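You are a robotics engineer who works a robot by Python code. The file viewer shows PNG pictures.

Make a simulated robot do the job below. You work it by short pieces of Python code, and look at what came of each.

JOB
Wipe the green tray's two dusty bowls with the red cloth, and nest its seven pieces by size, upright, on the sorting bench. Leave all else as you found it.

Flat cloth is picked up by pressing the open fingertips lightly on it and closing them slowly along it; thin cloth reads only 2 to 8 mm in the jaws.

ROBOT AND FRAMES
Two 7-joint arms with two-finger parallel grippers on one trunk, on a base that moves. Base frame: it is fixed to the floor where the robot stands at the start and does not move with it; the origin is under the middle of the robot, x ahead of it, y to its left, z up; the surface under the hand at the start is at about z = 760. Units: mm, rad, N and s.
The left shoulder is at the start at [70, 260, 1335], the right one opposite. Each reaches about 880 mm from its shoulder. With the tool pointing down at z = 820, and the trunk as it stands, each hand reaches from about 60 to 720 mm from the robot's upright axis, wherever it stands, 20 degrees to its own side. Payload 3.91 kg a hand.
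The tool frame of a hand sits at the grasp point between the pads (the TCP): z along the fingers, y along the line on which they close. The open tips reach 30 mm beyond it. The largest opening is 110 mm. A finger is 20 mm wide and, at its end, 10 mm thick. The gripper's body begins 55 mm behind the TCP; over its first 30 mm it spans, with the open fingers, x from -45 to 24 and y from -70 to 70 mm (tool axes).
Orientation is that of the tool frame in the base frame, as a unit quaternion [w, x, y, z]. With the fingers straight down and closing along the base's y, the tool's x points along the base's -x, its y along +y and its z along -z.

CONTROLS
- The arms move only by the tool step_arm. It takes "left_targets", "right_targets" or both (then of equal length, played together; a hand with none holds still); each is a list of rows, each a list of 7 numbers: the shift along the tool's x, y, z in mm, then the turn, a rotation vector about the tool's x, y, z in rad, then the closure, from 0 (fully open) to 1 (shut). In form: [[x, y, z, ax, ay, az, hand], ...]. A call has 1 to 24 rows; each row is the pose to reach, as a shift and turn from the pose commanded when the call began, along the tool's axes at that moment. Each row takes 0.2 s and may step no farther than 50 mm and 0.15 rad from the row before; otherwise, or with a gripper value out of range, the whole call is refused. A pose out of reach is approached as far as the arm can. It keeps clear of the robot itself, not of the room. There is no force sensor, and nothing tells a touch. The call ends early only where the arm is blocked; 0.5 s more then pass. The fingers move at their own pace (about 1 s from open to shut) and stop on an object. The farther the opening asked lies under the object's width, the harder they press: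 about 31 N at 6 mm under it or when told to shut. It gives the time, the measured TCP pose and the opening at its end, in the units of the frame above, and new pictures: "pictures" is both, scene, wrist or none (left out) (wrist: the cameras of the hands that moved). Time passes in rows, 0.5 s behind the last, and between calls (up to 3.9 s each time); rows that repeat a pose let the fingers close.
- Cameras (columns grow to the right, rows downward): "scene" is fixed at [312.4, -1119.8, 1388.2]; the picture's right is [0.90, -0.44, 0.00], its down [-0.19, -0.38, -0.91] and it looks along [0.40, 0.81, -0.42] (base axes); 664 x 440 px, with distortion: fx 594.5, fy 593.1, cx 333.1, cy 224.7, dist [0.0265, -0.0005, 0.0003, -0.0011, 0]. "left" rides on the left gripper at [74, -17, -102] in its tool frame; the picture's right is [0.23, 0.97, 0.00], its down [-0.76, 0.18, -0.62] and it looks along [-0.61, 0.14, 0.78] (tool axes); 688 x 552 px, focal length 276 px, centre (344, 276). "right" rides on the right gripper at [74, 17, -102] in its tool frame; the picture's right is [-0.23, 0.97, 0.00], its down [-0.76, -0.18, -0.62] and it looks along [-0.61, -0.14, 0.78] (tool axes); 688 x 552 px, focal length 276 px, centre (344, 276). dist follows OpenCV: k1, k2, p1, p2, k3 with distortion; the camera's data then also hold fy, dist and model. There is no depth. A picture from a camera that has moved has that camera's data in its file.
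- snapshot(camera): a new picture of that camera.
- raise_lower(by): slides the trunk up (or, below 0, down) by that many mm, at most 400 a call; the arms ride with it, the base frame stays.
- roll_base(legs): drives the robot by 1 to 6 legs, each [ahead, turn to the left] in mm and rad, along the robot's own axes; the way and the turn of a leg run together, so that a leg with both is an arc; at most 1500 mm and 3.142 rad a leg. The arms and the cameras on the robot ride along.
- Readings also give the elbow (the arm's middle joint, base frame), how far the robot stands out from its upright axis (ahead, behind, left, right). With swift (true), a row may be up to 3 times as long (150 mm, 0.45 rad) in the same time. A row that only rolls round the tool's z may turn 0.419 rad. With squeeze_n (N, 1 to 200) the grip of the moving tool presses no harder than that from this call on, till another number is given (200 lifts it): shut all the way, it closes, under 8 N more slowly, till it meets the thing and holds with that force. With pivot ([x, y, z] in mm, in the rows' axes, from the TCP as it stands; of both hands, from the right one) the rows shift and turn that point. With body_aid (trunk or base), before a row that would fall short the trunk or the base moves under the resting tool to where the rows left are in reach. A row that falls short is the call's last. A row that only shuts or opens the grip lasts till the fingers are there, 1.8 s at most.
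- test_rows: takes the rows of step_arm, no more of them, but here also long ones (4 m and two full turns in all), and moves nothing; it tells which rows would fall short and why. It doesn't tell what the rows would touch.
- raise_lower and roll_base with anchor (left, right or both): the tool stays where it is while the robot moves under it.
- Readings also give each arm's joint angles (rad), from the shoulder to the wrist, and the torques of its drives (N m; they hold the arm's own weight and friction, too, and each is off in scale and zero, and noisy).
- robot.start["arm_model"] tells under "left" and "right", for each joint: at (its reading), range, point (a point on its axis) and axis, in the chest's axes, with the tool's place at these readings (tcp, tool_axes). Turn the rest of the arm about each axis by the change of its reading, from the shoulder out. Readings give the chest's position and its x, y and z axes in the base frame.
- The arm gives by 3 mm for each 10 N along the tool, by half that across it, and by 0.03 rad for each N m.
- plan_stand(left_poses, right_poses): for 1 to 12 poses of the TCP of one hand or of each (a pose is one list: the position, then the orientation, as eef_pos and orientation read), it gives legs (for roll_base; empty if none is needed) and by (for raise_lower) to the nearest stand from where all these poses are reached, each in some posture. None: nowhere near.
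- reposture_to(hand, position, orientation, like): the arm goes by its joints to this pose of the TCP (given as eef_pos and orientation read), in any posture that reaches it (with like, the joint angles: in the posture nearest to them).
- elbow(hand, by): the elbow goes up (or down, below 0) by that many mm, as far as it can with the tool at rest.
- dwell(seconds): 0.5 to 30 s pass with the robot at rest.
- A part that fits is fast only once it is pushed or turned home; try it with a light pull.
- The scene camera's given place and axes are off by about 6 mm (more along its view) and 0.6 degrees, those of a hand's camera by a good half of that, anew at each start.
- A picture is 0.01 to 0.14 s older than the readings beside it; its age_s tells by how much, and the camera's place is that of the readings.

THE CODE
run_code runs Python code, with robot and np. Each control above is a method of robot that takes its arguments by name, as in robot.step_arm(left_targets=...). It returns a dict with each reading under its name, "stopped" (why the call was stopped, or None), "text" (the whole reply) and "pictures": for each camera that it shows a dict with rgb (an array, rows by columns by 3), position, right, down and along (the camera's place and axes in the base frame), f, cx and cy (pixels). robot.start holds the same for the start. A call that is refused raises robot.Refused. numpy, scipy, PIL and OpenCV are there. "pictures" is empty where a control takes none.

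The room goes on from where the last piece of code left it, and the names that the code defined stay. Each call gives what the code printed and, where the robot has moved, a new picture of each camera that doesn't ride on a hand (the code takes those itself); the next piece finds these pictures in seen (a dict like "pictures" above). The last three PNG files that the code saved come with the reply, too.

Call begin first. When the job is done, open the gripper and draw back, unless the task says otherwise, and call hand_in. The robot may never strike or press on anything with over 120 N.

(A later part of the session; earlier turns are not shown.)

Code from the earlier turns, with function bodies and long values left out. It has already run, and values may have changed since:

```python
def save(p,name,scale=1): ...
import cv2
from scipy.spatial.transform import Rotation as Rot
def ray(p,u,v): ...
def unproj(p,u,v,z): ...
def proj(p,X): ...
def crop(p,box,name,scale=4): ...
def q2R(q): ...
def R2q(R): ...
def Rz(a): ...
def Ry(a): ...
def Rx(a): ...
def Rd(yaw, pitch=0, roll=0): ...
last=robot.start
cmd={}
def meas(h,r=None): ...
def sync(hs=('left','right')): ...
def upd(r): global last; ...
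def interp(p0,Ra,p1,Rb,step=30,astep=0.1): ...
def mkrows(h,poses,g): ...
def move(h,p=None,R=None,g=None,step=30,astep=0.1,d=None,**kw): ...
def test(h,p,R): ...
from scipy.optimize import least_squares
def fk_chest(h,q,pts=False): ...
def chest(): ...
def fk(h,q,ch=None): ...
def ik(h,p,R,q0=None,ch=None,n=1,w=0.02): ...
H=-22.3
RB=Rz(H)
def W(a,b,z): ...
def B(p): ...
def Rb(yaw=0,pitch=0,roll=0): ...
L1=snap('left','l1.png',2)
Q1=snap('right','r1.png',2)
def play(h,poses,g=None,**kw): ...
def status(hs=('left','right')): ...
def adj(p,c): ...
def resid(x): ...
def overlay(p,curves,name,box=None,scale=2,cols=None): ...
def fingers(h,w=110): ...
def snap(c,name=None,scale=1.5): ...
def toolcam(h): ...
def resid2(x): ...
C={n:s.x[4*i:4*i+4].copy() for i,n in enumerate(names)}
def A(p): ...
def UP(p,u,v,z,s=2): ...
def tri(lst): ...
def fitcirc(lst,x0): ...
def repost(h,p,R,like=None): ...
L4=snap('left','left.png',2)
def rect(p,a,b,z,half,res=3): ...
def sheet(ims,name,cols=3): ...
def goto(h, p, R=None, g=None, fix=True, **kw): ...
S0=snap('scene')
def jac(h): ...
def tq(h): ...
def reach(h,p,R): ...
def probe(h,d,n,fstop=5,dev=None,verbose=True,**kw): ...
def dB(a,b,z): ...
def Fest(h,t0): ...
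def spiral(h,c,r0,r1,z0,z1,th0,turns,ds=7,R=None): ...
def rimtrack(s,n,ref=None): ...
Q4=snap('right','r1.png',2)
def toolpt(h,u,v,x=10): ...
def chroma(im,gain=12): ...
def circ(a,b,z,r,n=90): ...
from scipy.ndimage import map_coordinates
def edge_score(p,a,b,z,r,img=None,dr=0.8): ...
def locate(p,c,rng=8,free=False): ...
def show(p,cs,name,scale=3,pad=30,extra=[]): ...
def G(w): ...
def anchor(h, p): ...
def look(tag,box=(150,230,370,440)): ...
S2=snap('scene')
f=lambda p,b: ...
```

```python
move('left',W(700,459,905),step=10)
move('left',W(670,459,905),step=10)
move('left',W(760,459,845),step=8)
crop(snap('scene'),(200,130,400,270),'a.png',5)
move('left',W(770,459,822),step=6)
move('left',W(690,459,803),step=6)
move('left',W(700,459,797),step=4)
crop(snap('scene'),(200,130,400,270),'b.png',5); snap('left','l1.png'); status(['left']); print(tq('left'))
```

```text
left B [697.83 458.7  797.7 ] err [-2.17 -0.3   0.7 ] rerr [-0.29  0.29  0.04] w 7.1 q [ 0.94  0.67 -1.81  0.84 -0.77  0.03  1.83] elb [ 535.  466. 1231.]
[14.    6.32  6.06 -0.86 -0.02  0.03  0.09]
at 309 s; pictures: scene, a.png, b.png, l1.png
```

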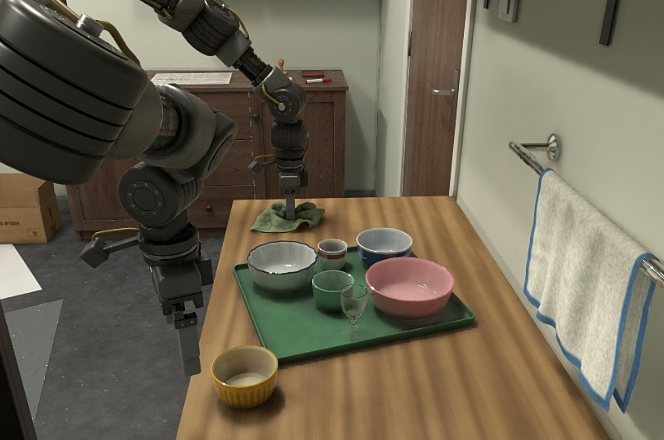

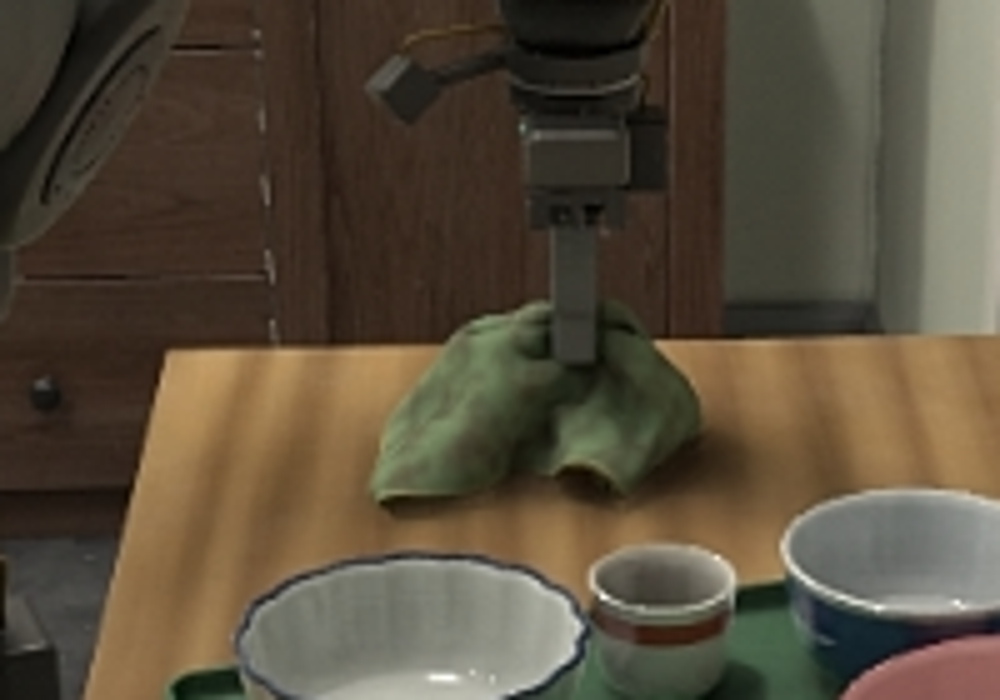

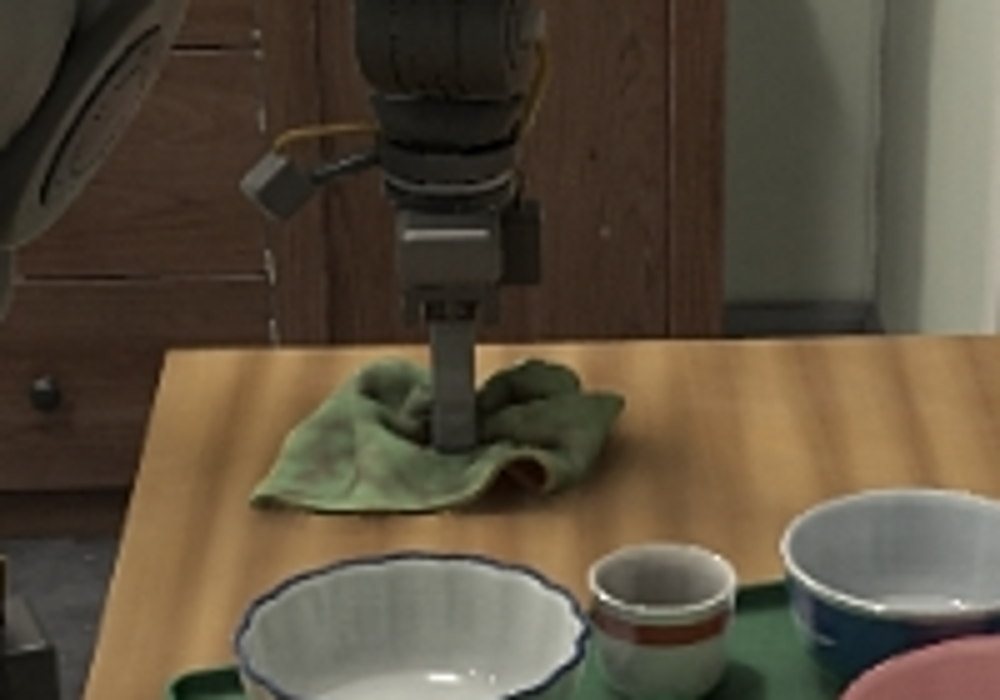

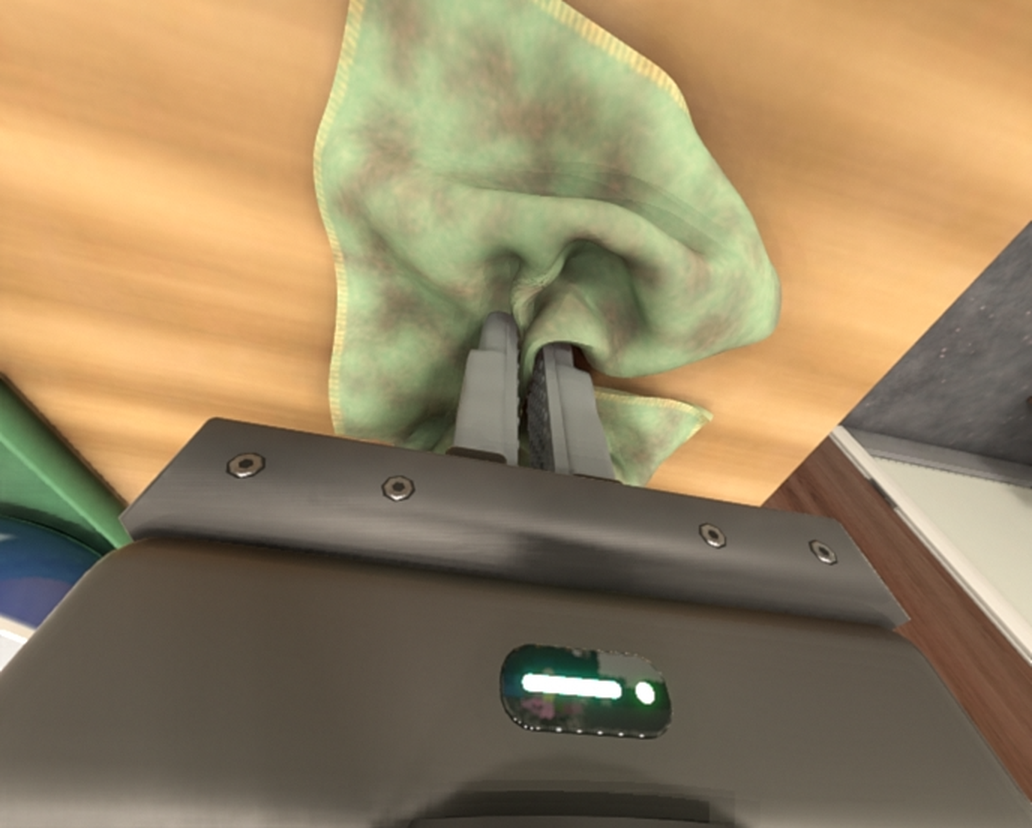

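```python
move('left',W(701,459,792.5),step=2); status(['left']); print(tq('left'))
play('left',[cmd['left']]*14,list(np.linspace(0.88,0,14))); status(['left']); print(tq('left'))
snap('left','l1.png')
move('left',W(701,459,830),step=6)
move('left',W(730,459,960),step=20)
L6=snap('left','l2.png'); crop(snap('scene'),(200,130,400,270),'b.png',5)
```

```text
left B [698.41 460.45 794.7 ] err [-2.59  1.45  2.2 ] rerr [-0.18  0.32  0.04] w 7.1 q [ 0.93  0.66 -1.81  0.81 -0.77  0.04  1.82] elb [ 534.  462. 1230.]
[13.07  4.75  5.74 -0.62  0.46  0.1   0.04]
left B [699.46 457.64 794.5 ] err [-1.54 -1.36  2.  ] rerr [ 0.34  0.07 -0.07] w 109.6 q [ 0.93  0.66 -1.81  0.82 -0.77  0.02  1.82] elb [ 534.  462. 1230.]
[11.33  6.42  4.26 -0.63  0.01  0.1  -0.14]
at 316 s; pictures: scene, l1.png, l2.png, b.png
```

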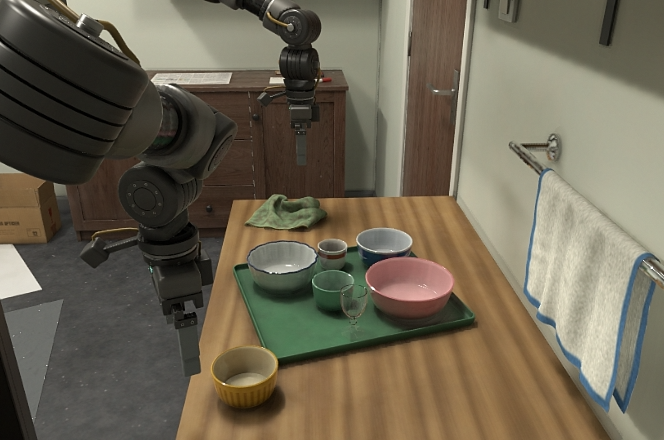

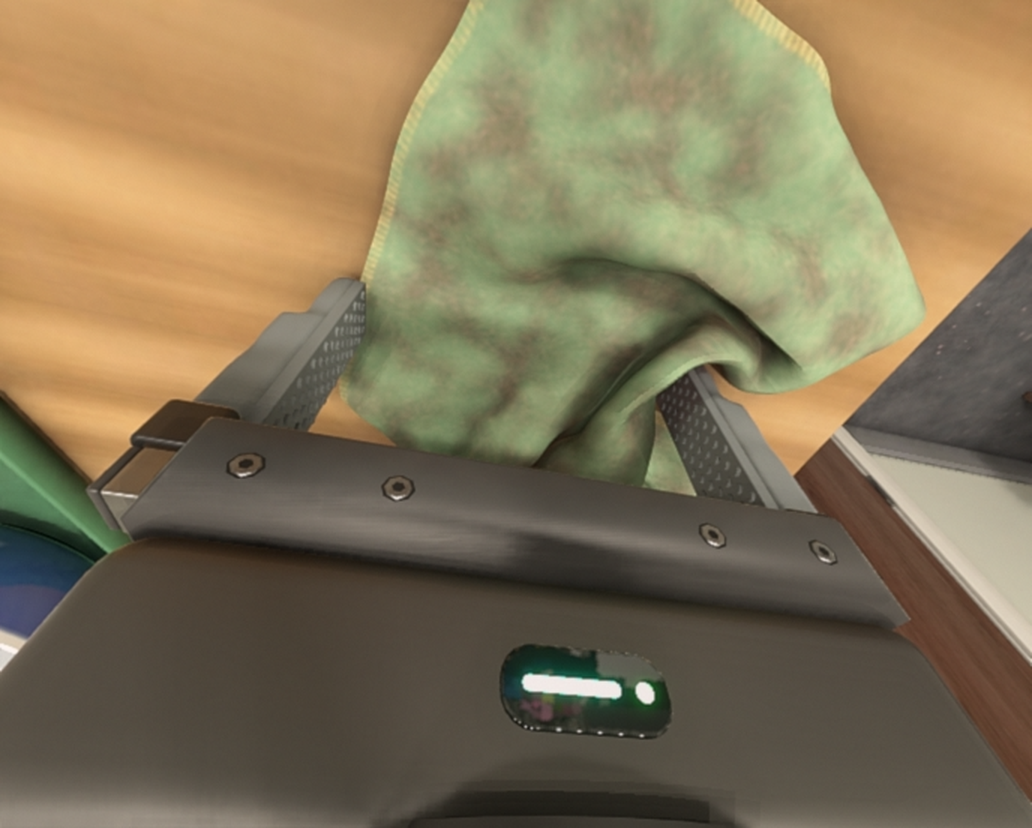

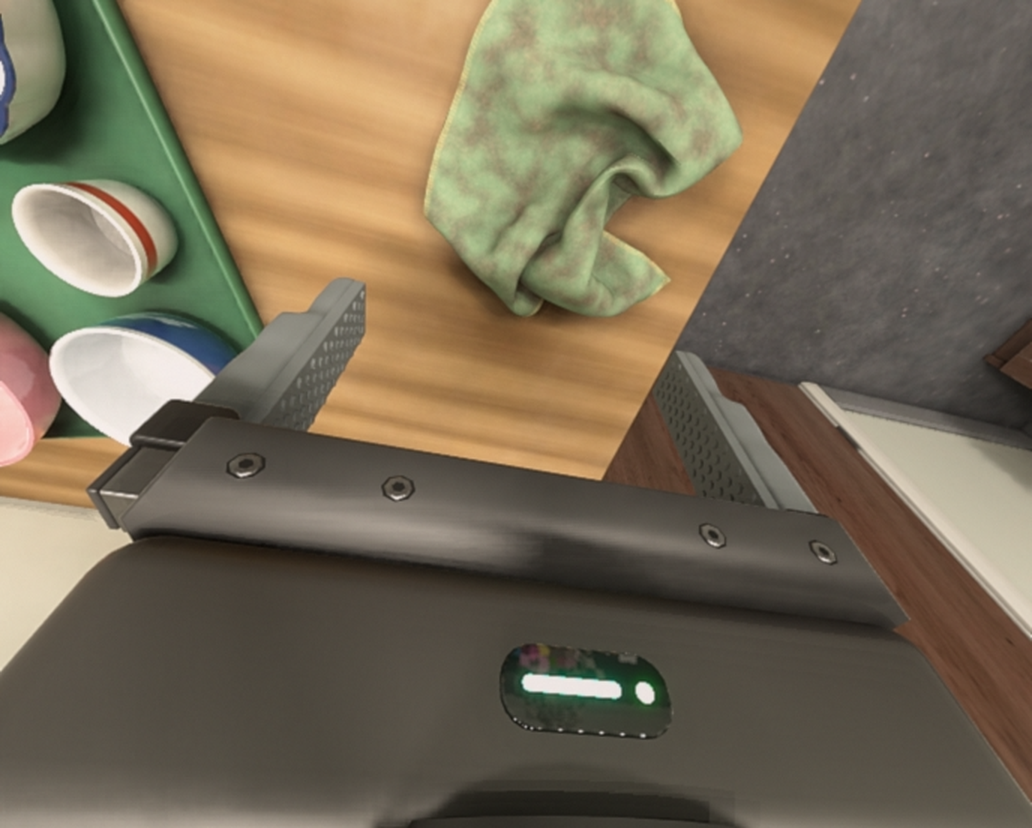

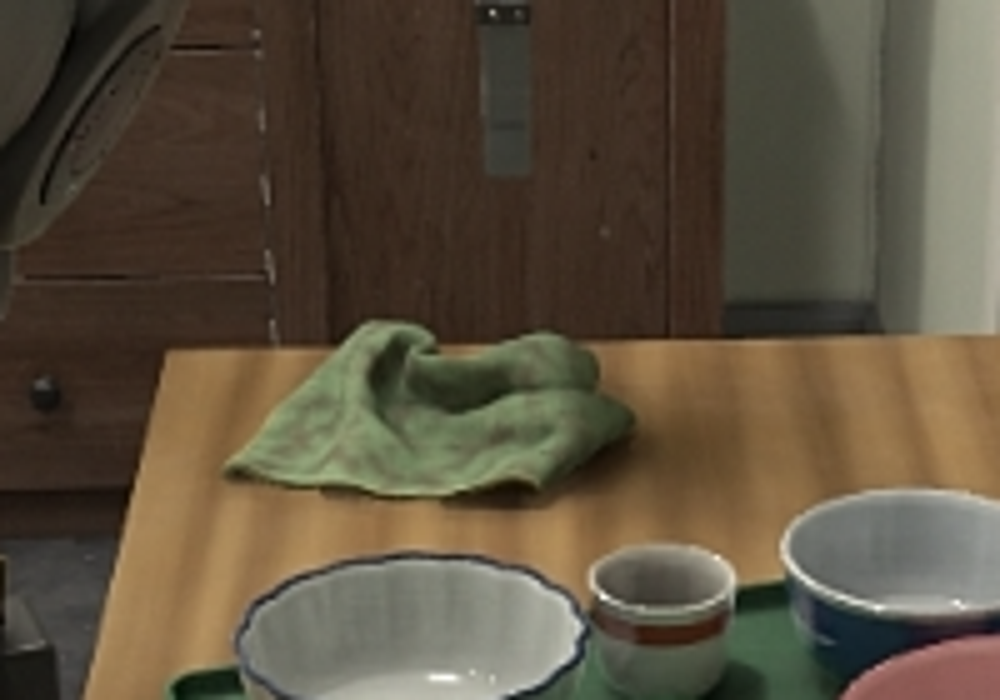

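```python
def cone(c,prof): return [circ(c[0],c[1],z,r) for z,r in prof]
cp=locate(S0,C['pink'],4); print(cp)
im1=overlay(A(S0),cone(cp,[(822,83.4),(812,81),(802,78),(792,75),(782,72),(772,68),(764,62)]),None,(355,248,465,328),10)
im0=overlay(A(S0),[],None,(355,248,465,328),10)
sheet([np.array(im0),np.array(im1)],'a.png',1)
cpl=locate(L4,C['pink'],4)
im2=overlay(A(Q4),cone(C['pink'],[(822,83.4),(822,79),(771,64)]),None,(0,180,200,360),5)
im3=overlay(A(L1),cone(C['pink'],[(822,83.4),(822,79),(771,64)]),None,(100,70,320,270),4.5)
sheet([np.array(im2),np.array(im3)],'b.png',2)
```

```text
[921.48  44.28 821.91  83.42]
at 316 s; pictures: a.png, b.png
```

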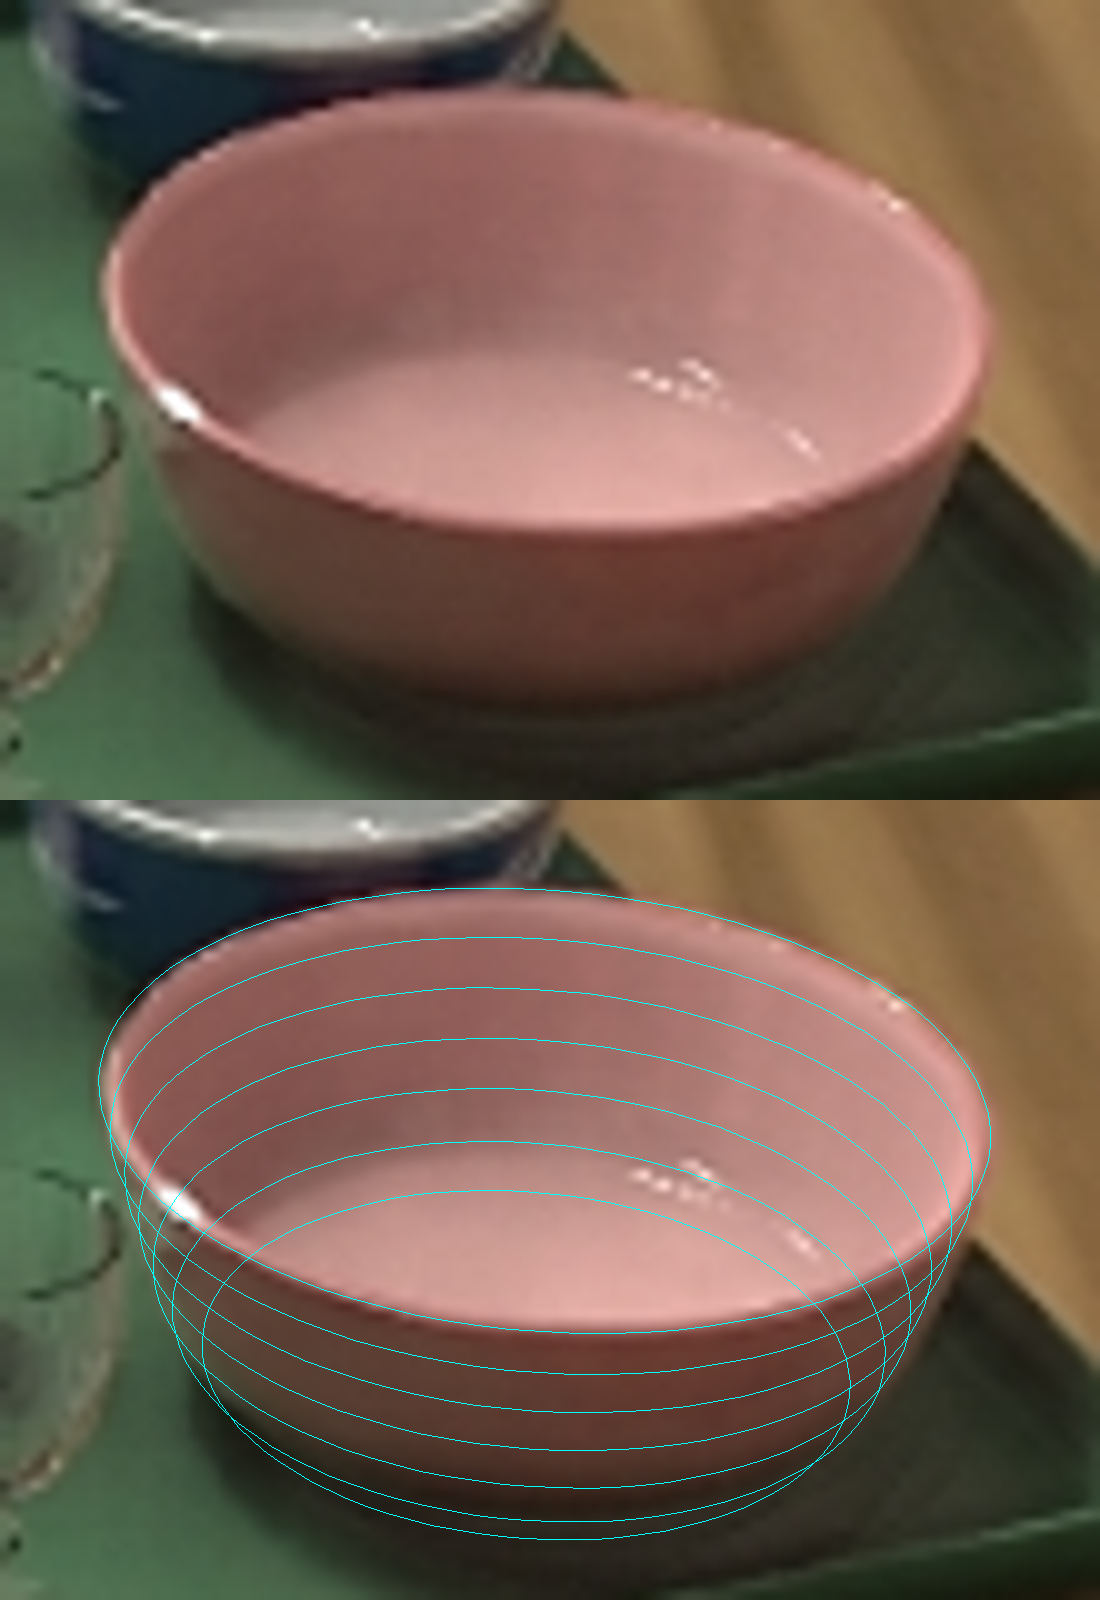

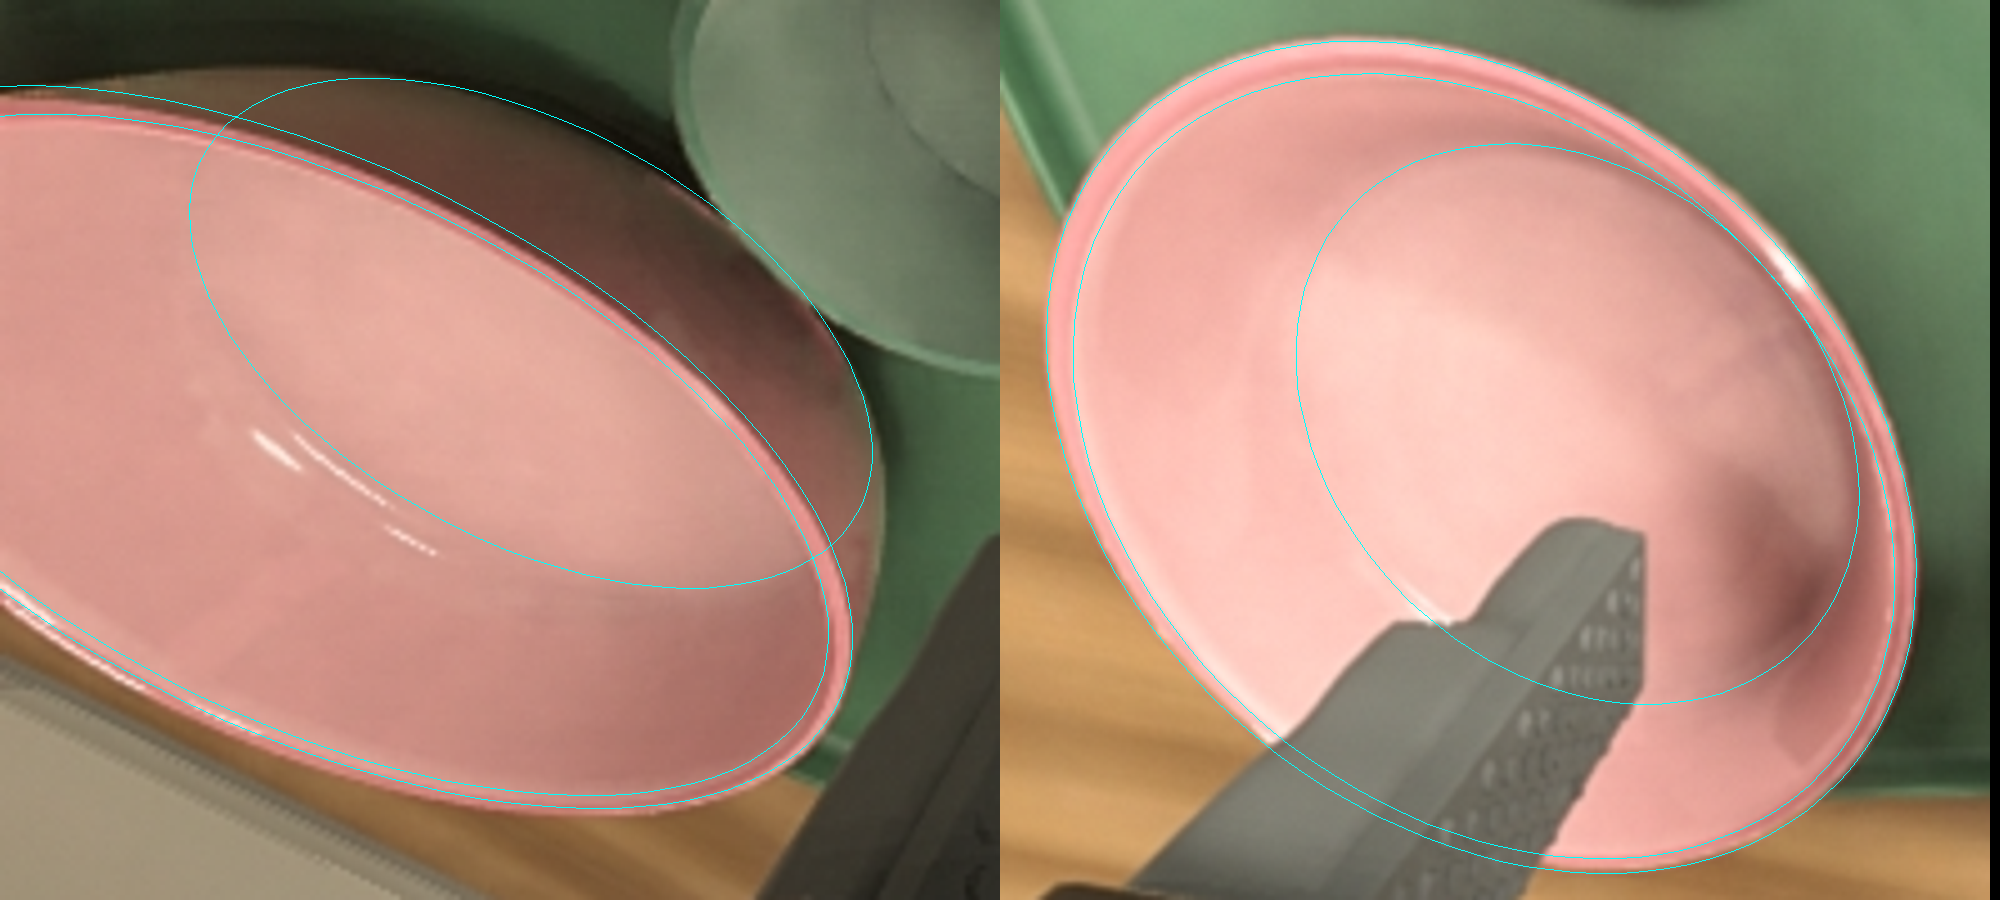

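```python
print('sideboard',UP(S0,210,238,0,1),'towel',tri([(S0,545,170,1),(Q1,1376,655,2)]) if False else '')
def pinch(c,az,lean,depth,wall=4.2):
    # TCP pose for a rim pinch at azimuth az; tool y points inward
    u=np.array([np.cos(np.radians(az)),np.sin(np.radians(az)),0]); R=Rb(az+90,0,lean)
    rim=RB@(np.array([c[0],c[1],c[2]])+u*(c[3]-wall/2))
    return rim+R[:,2]*(depth-30),R
def chest_at(hd,z):
    return np.r_[W(209,-2,0)[:2],z],Rz(H+hd)
NEST=np.array([810,-196.])
pk,Rk=pinch(C['pink'],268,14,32); print(B(pk),RB.T@Rk[:,2])
pn,Rn=pinch([*NEST,818,83.4],280,14,32)
q0=[1.2,0.2,-1.9,1.0,-1.0,-0.2,2.3]
for hd in (15,25,35):
  for z in (1280,1340):
    print(hd,z,[(round(float(e),2),round(float(m),2),round(float(q[3]),2),round(float(q[6]),2)) for p,R in [(pk,Rk),(pk+[0,0,100],Rk),(pn+[0,0,100],Rn),(pn,Rn)] for e,m,q in ik('right',p,R,q0=q0,ch=chest_at(hd,z))])
```

```text
sideboard [ 256.3  1918.81    0.  ] towel 
[918.87 -35.52 819.97] [ 0.01  0.24 -0.97]
15 1280 [(0.0, 0.39, 0.42, 2.39), (0.0, 0.31, 0.76, 2.4), (0.0, 0.36, 1.46, 2.17), (0.0, 0.44, 1.24, 2.0)]
15 1340 [(0.01, 0.0, 0.24, 2.87), (0.0, 0.37, 0.54, 2.28), (0.0, 0.41, 1.34, 2.08), (0.0, 0.48, 1.03, 1.87)]
25 1280 [(0.0, 0.37, 0.85, 2.3), (0.0, 0.33, 1.14, 2.56), (0.0, 0.35, 1.62, 2.18), (0.0, 0.48, 1.41, 2.04)]
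25 1340 [(0.0, 0.45, 0.53, 2.12), (0.0, 0.35, 0.99, 2.42), (0.0, 0.43, 1.51, 2.1), (0.0, 0.54, 1.23, 1.92)]
35 1280 [(0.0, 0.4, 1.15, 2.42), (0.0, 0.34, 1.38, 2.64), (0.0, 0.4, 1.73, 2.17), (0.0, 0.59, 1.54, 2.07)]
35 1340 [(0.0, 0.43, 0.92, 2.22), (0.0, 0.38, 1.26, 2.53), (0.0, 0.53, 1.63, 2.12), (0.0, 0.64, 1.36, 1.96)]
at 316 s; pictures: none, as the robot has not moved
```

```python
move('left',W(690,470,1010)); move('right',W(600,-290,1015),Rb(0))
r=upd(robot.roll_base(legs=[[0,float(np.radians(25))]]))
r=upd(robot.raise_lower(by=-110)); upd(robot.dwell(seconds=1)); sync(); status(); print(last['robot x, y, heading'],last['chest position'])
print(reach('right',pk+[0,0,100],Rk))
```

```text
left B [437.37 631.28 900.2 ] err [0. 0. 0.] rerr [0. 0. 0.] w 109.7 q [ 1.3   1.05 -1.71  1.55 -1.2  -0.12  2.08] elb [ 223.  635. 1256.]
right B [686.41 -91.91 903.9 ] err [0. 0. 0.] rerr [0. 0. 0.] w 110.0 q [ 1.36  0.76 -1.86  2.08 -1.25 -0.35  2.84] elb [ 743. -306. 1245.]
[194.6, -80.5, 0.035] [193.1, -79.8, 1316.9]
True
at 324 s; pictures: scene
```

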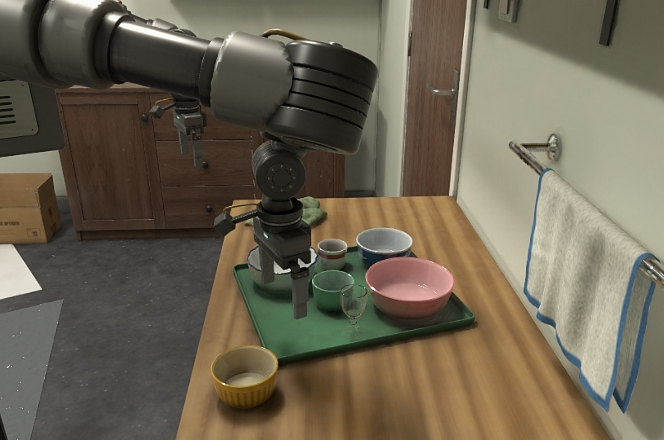

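```python
move('right',W(760,-110,925),Rb(10),g=G(34),step=20)
move('right',pk+[0,0,100],Rk,step=20); 
move('right',pk-Rk[:,2]*55,Rk,step=12); status(['right'])
Q8=snap('right','r1.png'); cp=locate(Q8,C['pink'],6); print(cp); show(Q8,[cp],'a.png',3)
```

```text
right B [919.84 -49.67 872.7 ] err [ 1.44 -0.86 -0.64] rerr [-0.15  0.04  0.12] w 34.2 q [ 1.32  0.6  -1.77  1.02 -0.97  0.15  2.48] elb [ 747. -248. 1227.]
[922.27  45.3  821.91  83.42]
at 329 s; pictures: scene, r1.png, a.png
```

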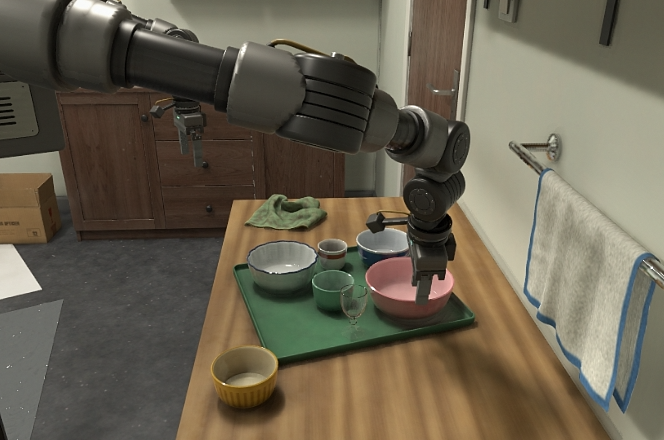

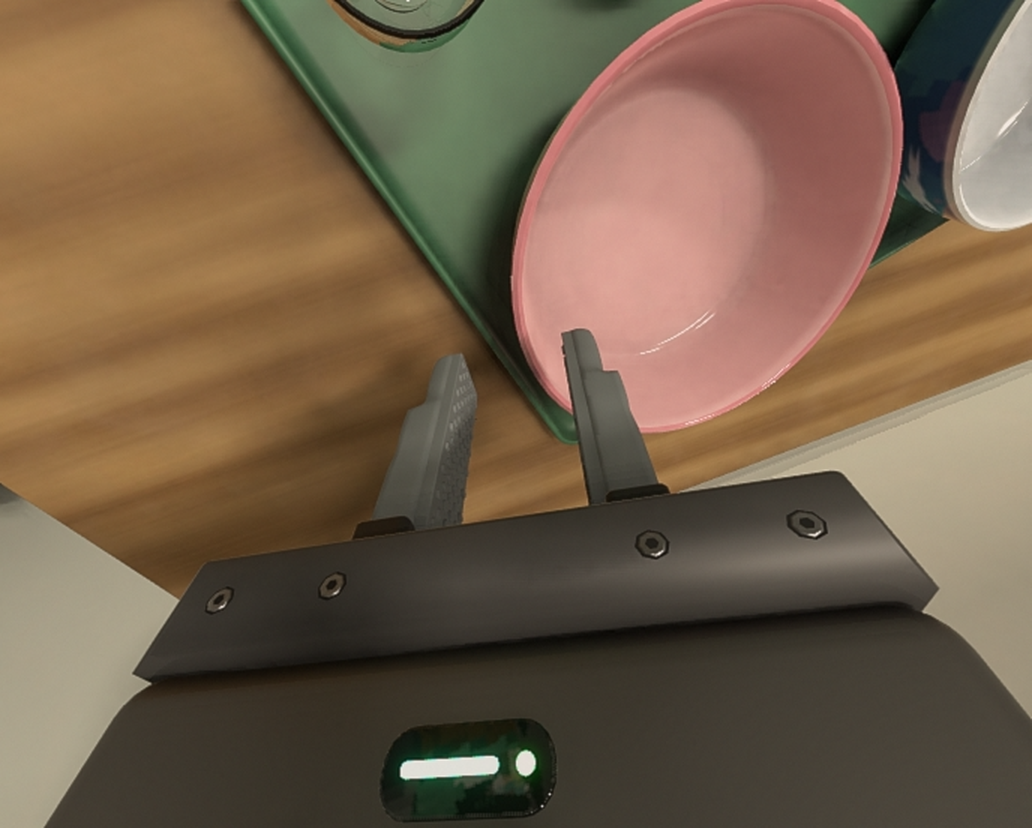

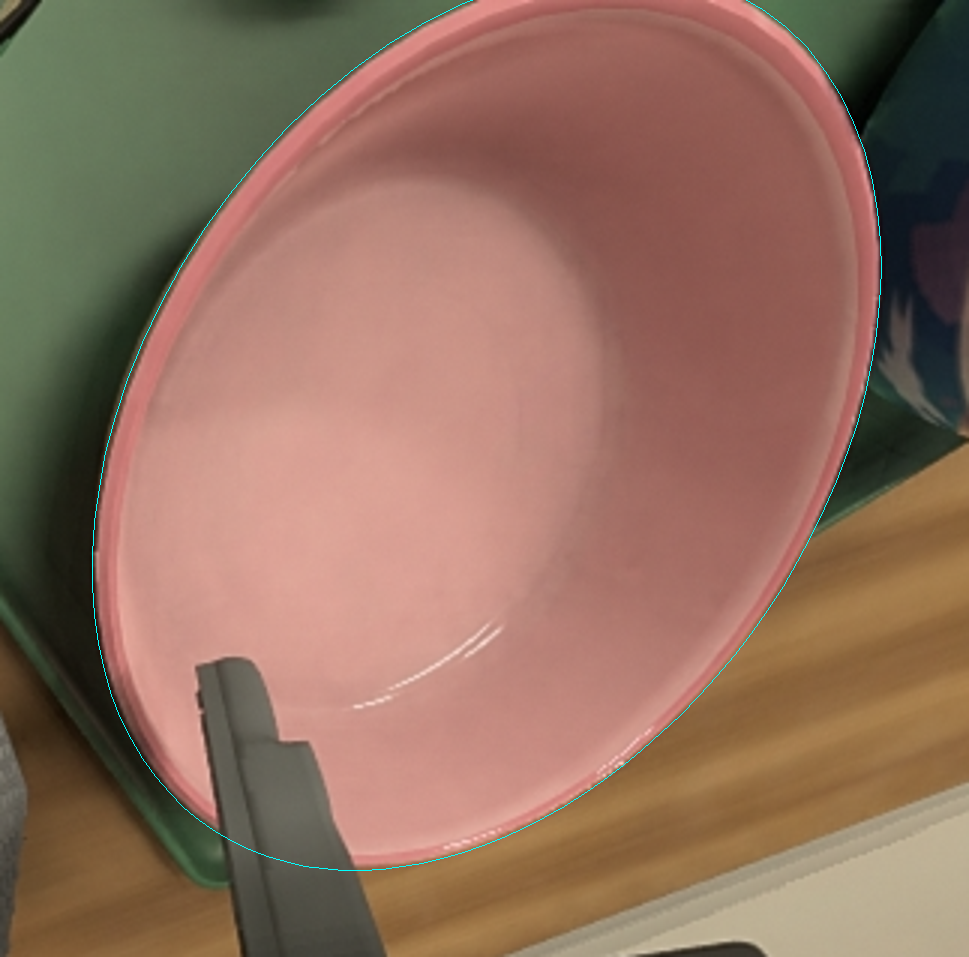

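```python
anchor('right',Q8)
pk,Rk=pinch(cp,268,14,32,wall=5)
move('right',pk-Rk[:,2]*50,Rk,g=G(24)); move('right',pk,Rk,step=8); status(['right'])
ra=snap('right'); ta=tq('right')
play('right',[cmd['right']]*5,[G(18),G(13),G(8),1,1]); status(['right']); print(tq('right')-ta)
rb=snap('right')
move('right',d=[0,0,12],step=3); status(['right']); print(Fest('right',ta))
rc=snap('right')
sheet([cv2.resize(x['rgb'][0:380,280:660],None,fx=1.3,fy=1.3,interpolation=cv2.INTER_CUBIC) for x in (ra,rb,rc)],'a.png')
crop(snap('scene'),(320,200,500,350),'b.png',5)
```

```text
anchor [919.69 -50.22 873.23] cmd was [918.41 -48.81 873.34]
right B [918.62 -32.99 819.7 ] err [-0.84  2.1  -0.27] rerr [-0.17  0.15  0.14] w 24.2 q [ 1.22  0.48 -1.79  0.81 -0.9   0.2   2.42] elb [ 736. -207. 1188.]
right B [918.51 -33.25 820.2 ] err [-0.95  1.84  0.23] rerr [ 0.46 -0.13  0.44] w 4.9 q [ 1.22  0.49 -1.79  0.81 -0.89  0.2   2.41] elb [ 735. -211. 1189.]
[-0.4   0.21 -1.04 -1.07 -0.46 -0.24  0.02]
right B [917.82 -32.35 833.9 ] err [-1.64  2.75  1.93] rerr [-0.3   0.24  0.15] w 4.9 q [ 1.24  0.51 -1.77  0.86 -0.93  0.17  2.43] elb [ 743. -218. 1198.]
[0.3 0.8 5.7]
at 335 s; pictures: scene, a.png, b.png
```

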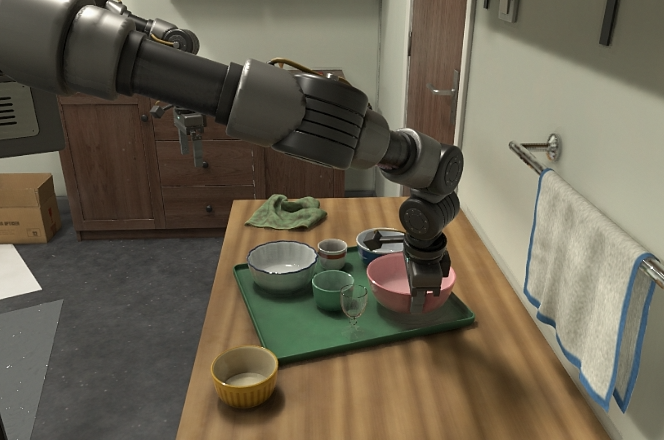

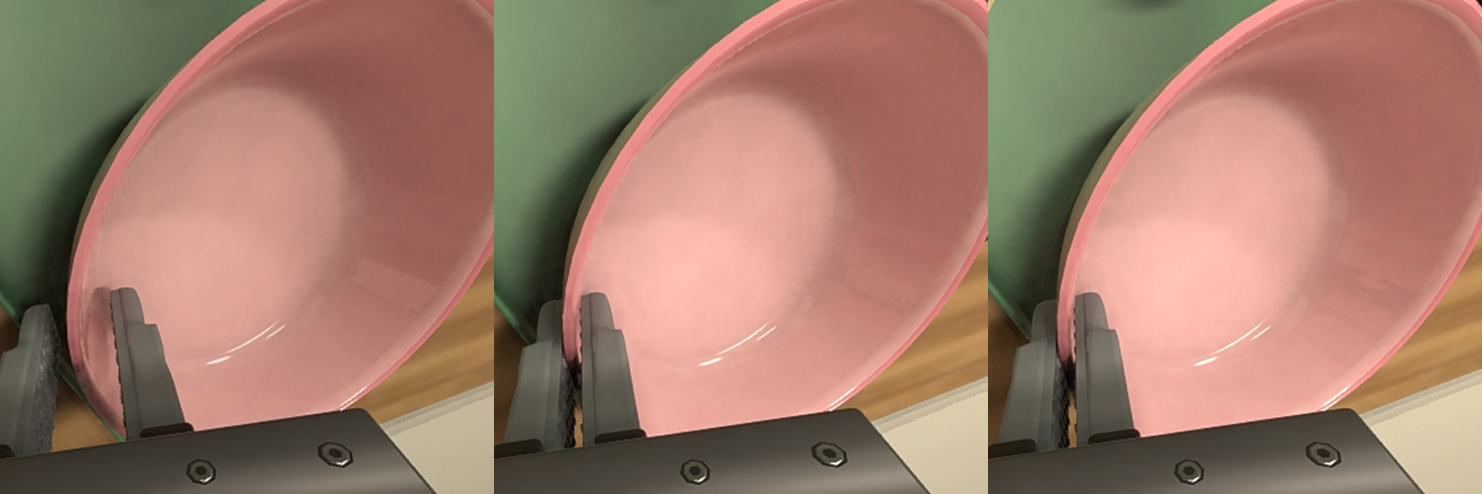

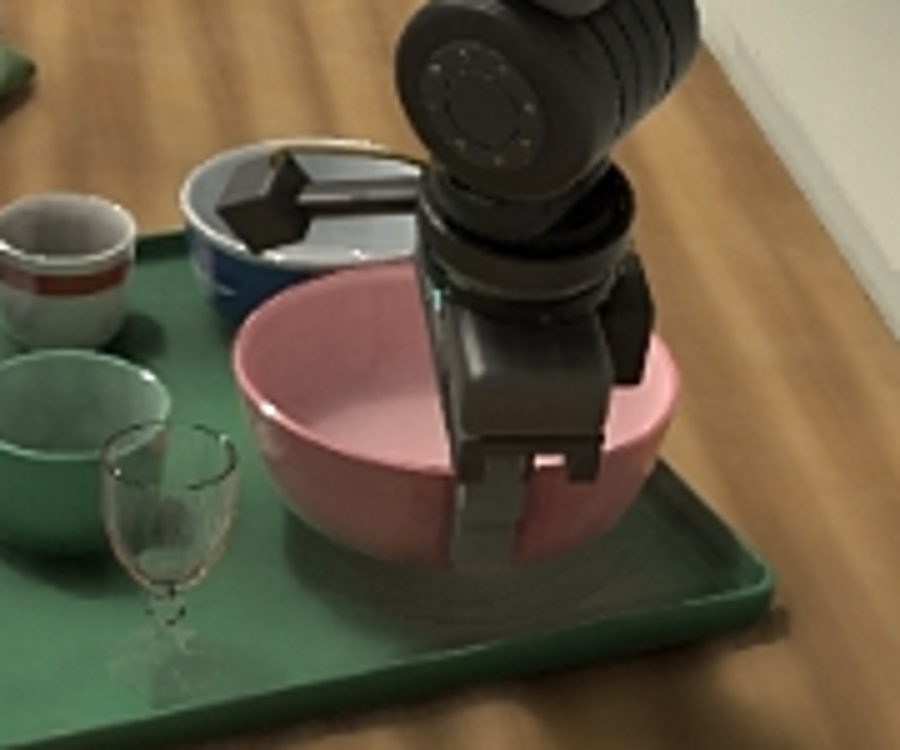

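```python
move('right',d=[0,0,90],step=10); status(['right'])
def circ5(x,r,n=180):
    a,b,z,tx,ty=x; t=np.linspace(0,2*np.pi,n+1); Rm=Rot.from_rotvec(np.radians([tx,ty,0])).as_matrix()
    return (np.stack([r*np.cos(t),r*np.sin(t),0*t],1)@Rm.T+[a,b,z])@RB.T
def score5(p,x,r,dr=0.8):
    if '_A' not in p: p['_A']=A(p)
    if '_f' not in p: p['_f']=cv2.GaussianBlur(np.log(np.asarray(p['rgb']).astype(np.float32)+25),(0,0),0.8)
    f=p['_f']; u0=proj(p['_A'],circ5(x,r-dr)); u1=proj(p['_A'],circ5(x,r+dr))
    g=np.stack([map_coordinates(f[...,c],[u1[:,1],u1[:,0]],order=1,mode='nearest')-map_coordinates(f[...,c],[u0[:,1],u0[:,0]],order=1,mode='nearest') for c in range(3)],1)
    return np.mean(np.sqrt(np.linalg.norm(g,axis=1)))
def fit5pts(lst,x0,r):
    def f(x):
        out=[]
        for p,s,off,pts in lst:
            uv=proj(A(p),circ5(x,r,720))
            for u,v in pts:
                q=np.array([off[0]+(u+.5)/s-.5,off[1]+(v+.5)/s-.5]); d=np.linalg.norm(uv-q,axis=1); i=min(np.argmin(d),719); t=uv[i+1]-uv[i]; t/=np.linalg.norm(t)
                out.append(t[0]*(q-uv[i])[1]-t[1]*(q-uv[i])[0])
        return np.array(out)
    s=least_squares(f,x0,diff_step=None,x_scale=1.0,jac='3-point'); return s.x,s.fun.round(1)
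Q9=snap('right','r1.png',2); S3=snap('scene'); crop(S3,(340,180,490,300),'b.png',8)
```

```text
right B [918.62 -32.45 922.5 ] err [-0.84  2.64  0.53] rerr [0.18 0.22 0.01] w 4.9 q [ 1.37  0.61 -1.7   1.09 -1.08  0.11  2.52] elb [ 750. -249. 1252.]
at 337 s; pictures: scene, r1.png, b.png
```

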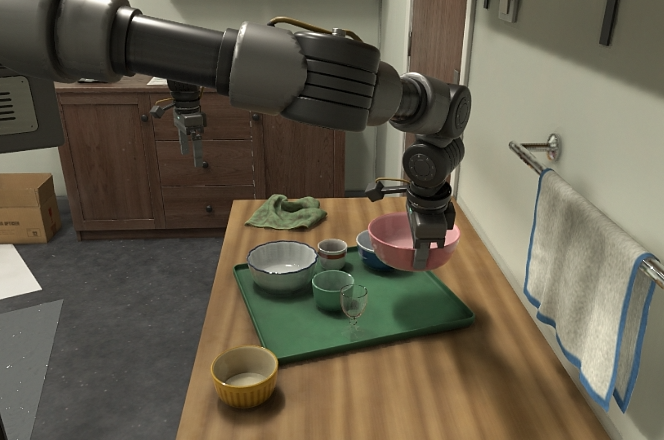

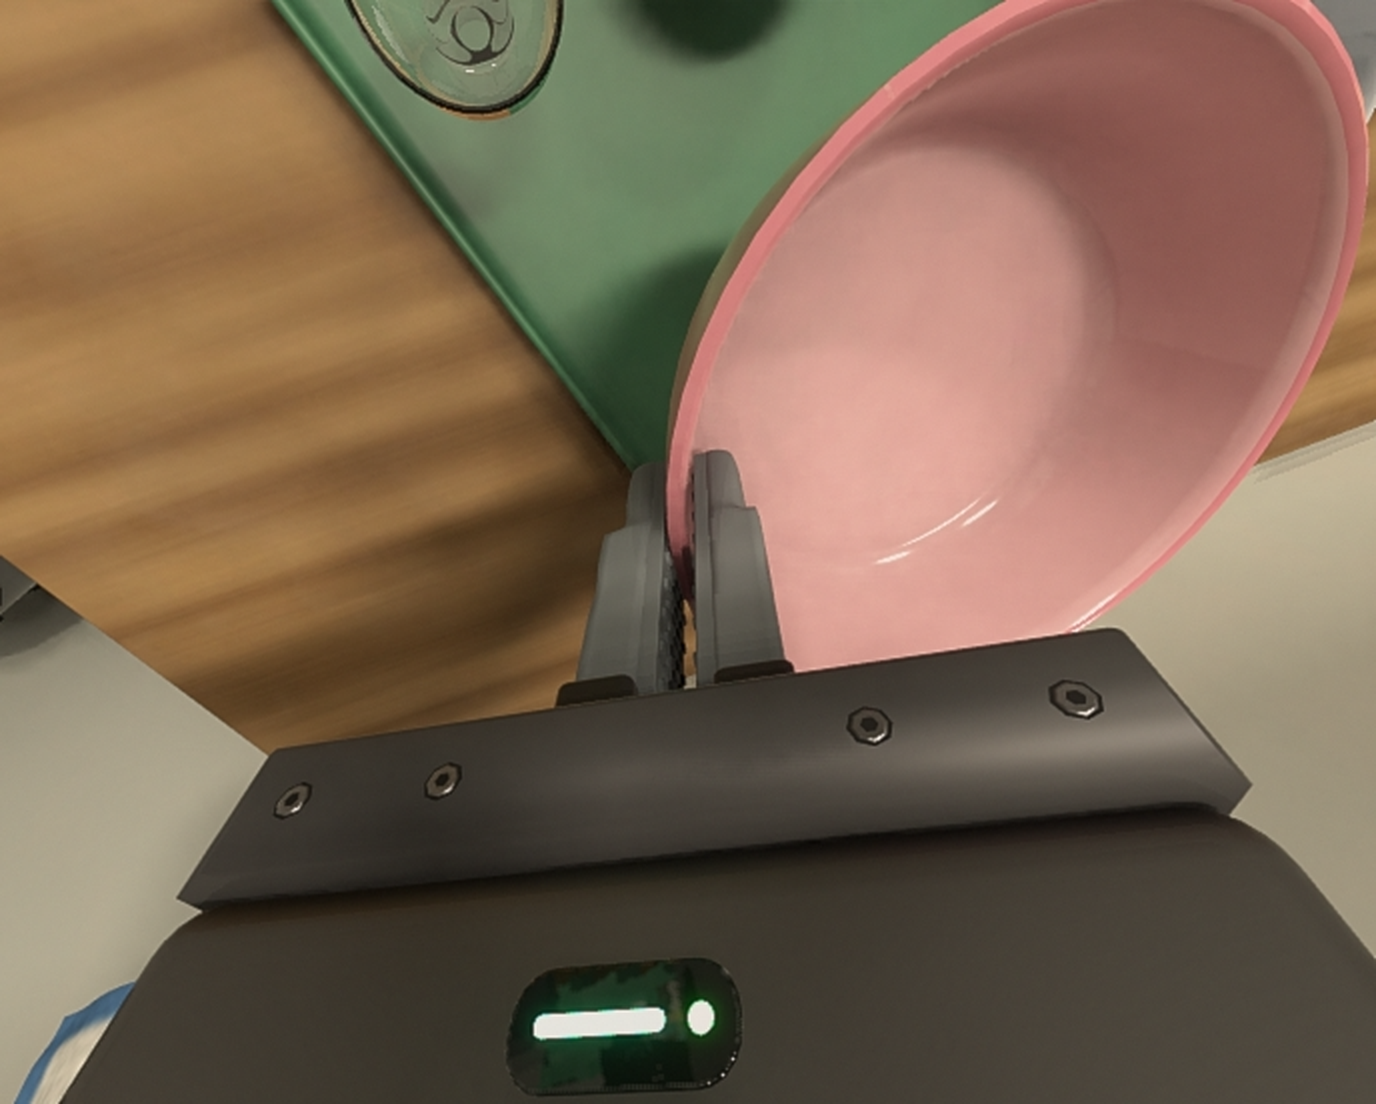

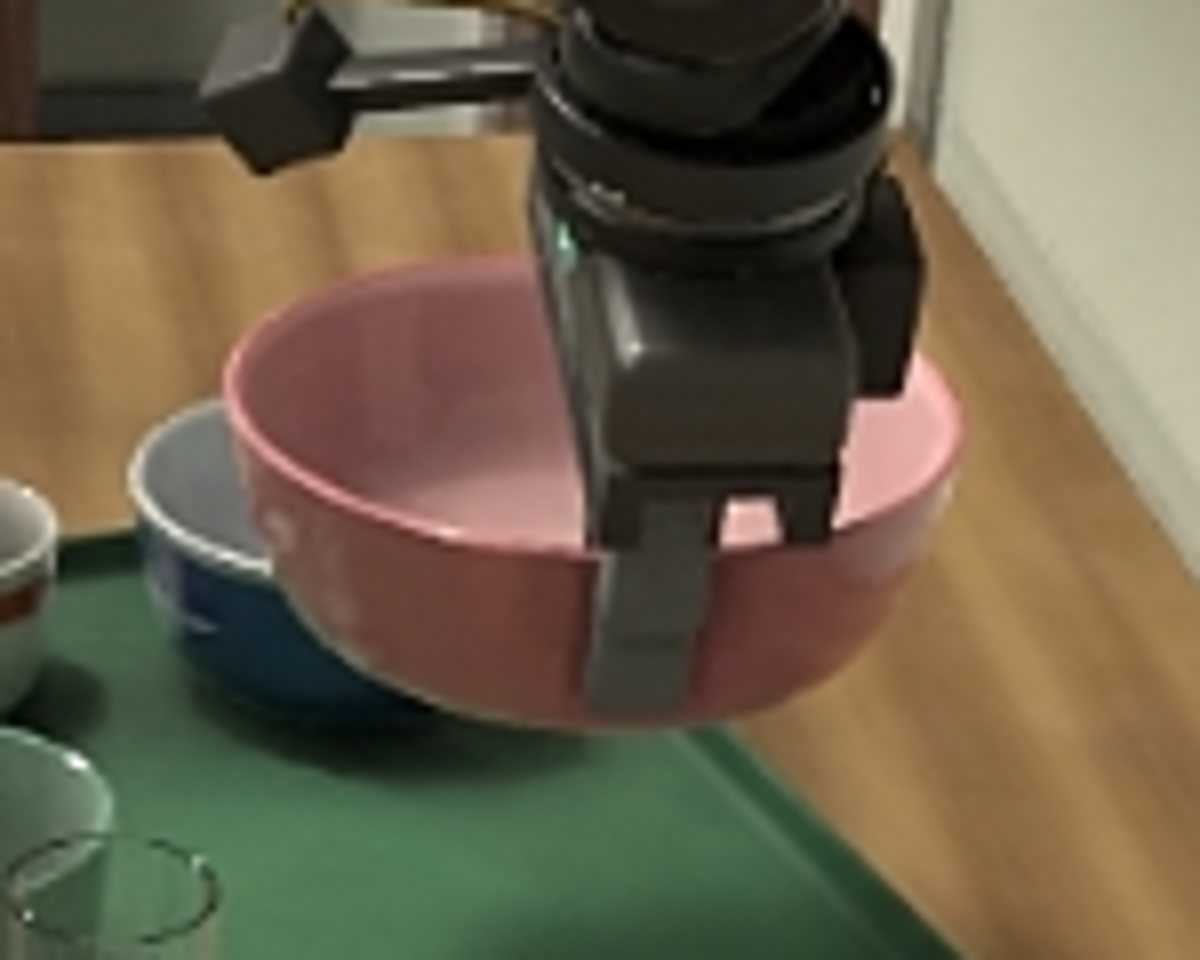

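```python
x,res=fit5pts([(Q9,2,(0,0),[(667,490),(690,372),(745,252),(830,137),(1000,2),(1312,3),(1367,150),(1345,300),(1257,465),(1130,592)]),(S3,8,(340,180),[(222,395),(480,256),(962,420),(480,556),(300,493),(880,522)])],[922,48,924,1,0],83.2)
print(x,res)
x1,res=fit5pts([(Q9,2,(0,0),[(667,490),(690,372),(745,252),(830,137),(1000,2),(1312,3),(1367,150),(1345,300),(1257,465),(1130,592)])],[922,48,924,1,0],83.2)
print(x1,res)
tp,tR=meas('right')
held_p=tR.T@(W(*x[:3])-tp); held_R=tR.T@RB@Rot.from_rotvec(np.radians([x[3],x[4],0])).as_matrix(); print(held_p)
def tool_for(a,b,z,yaw=0):
    R=RB@Rz(yaw)@held_R.T; return W(a,b,z)-R@held_p,R
for q in [(922,-60,925,5),(850,-190,925,12),(810,-196,830,12)]:
    p,R=tool_for(*q); print(B(p),RB.T@R[:,2],reach('right',p,R))
```

```text
[924.27  46.93 920.81  -0.3    0.15] [ 0.9 -0.4 -0.6 -0.3  0.3  0.7 -1.3  0.4  1.  -0.6 -0.  -0.   0.4  0.7  0.5  0.1]
[924.23  46.47 921.58  -0.71   0.18] [ 0.5 -0.3 -0.3 -0.1  0.3  0.3 -1.1  0.7  1.1 -1. ]
[-2.9 76.7 21.1]
[ 923.28 -139.58  926.26] [-0.01  0.25 -0.97] True
[ 860.97 -268.83  926.26] [-0.05  0.25 -0.97] True
[ 820.97 -274.83  831.26] [-0.05  0.25 -0.97] True
at 337 s; pictures: scene
```

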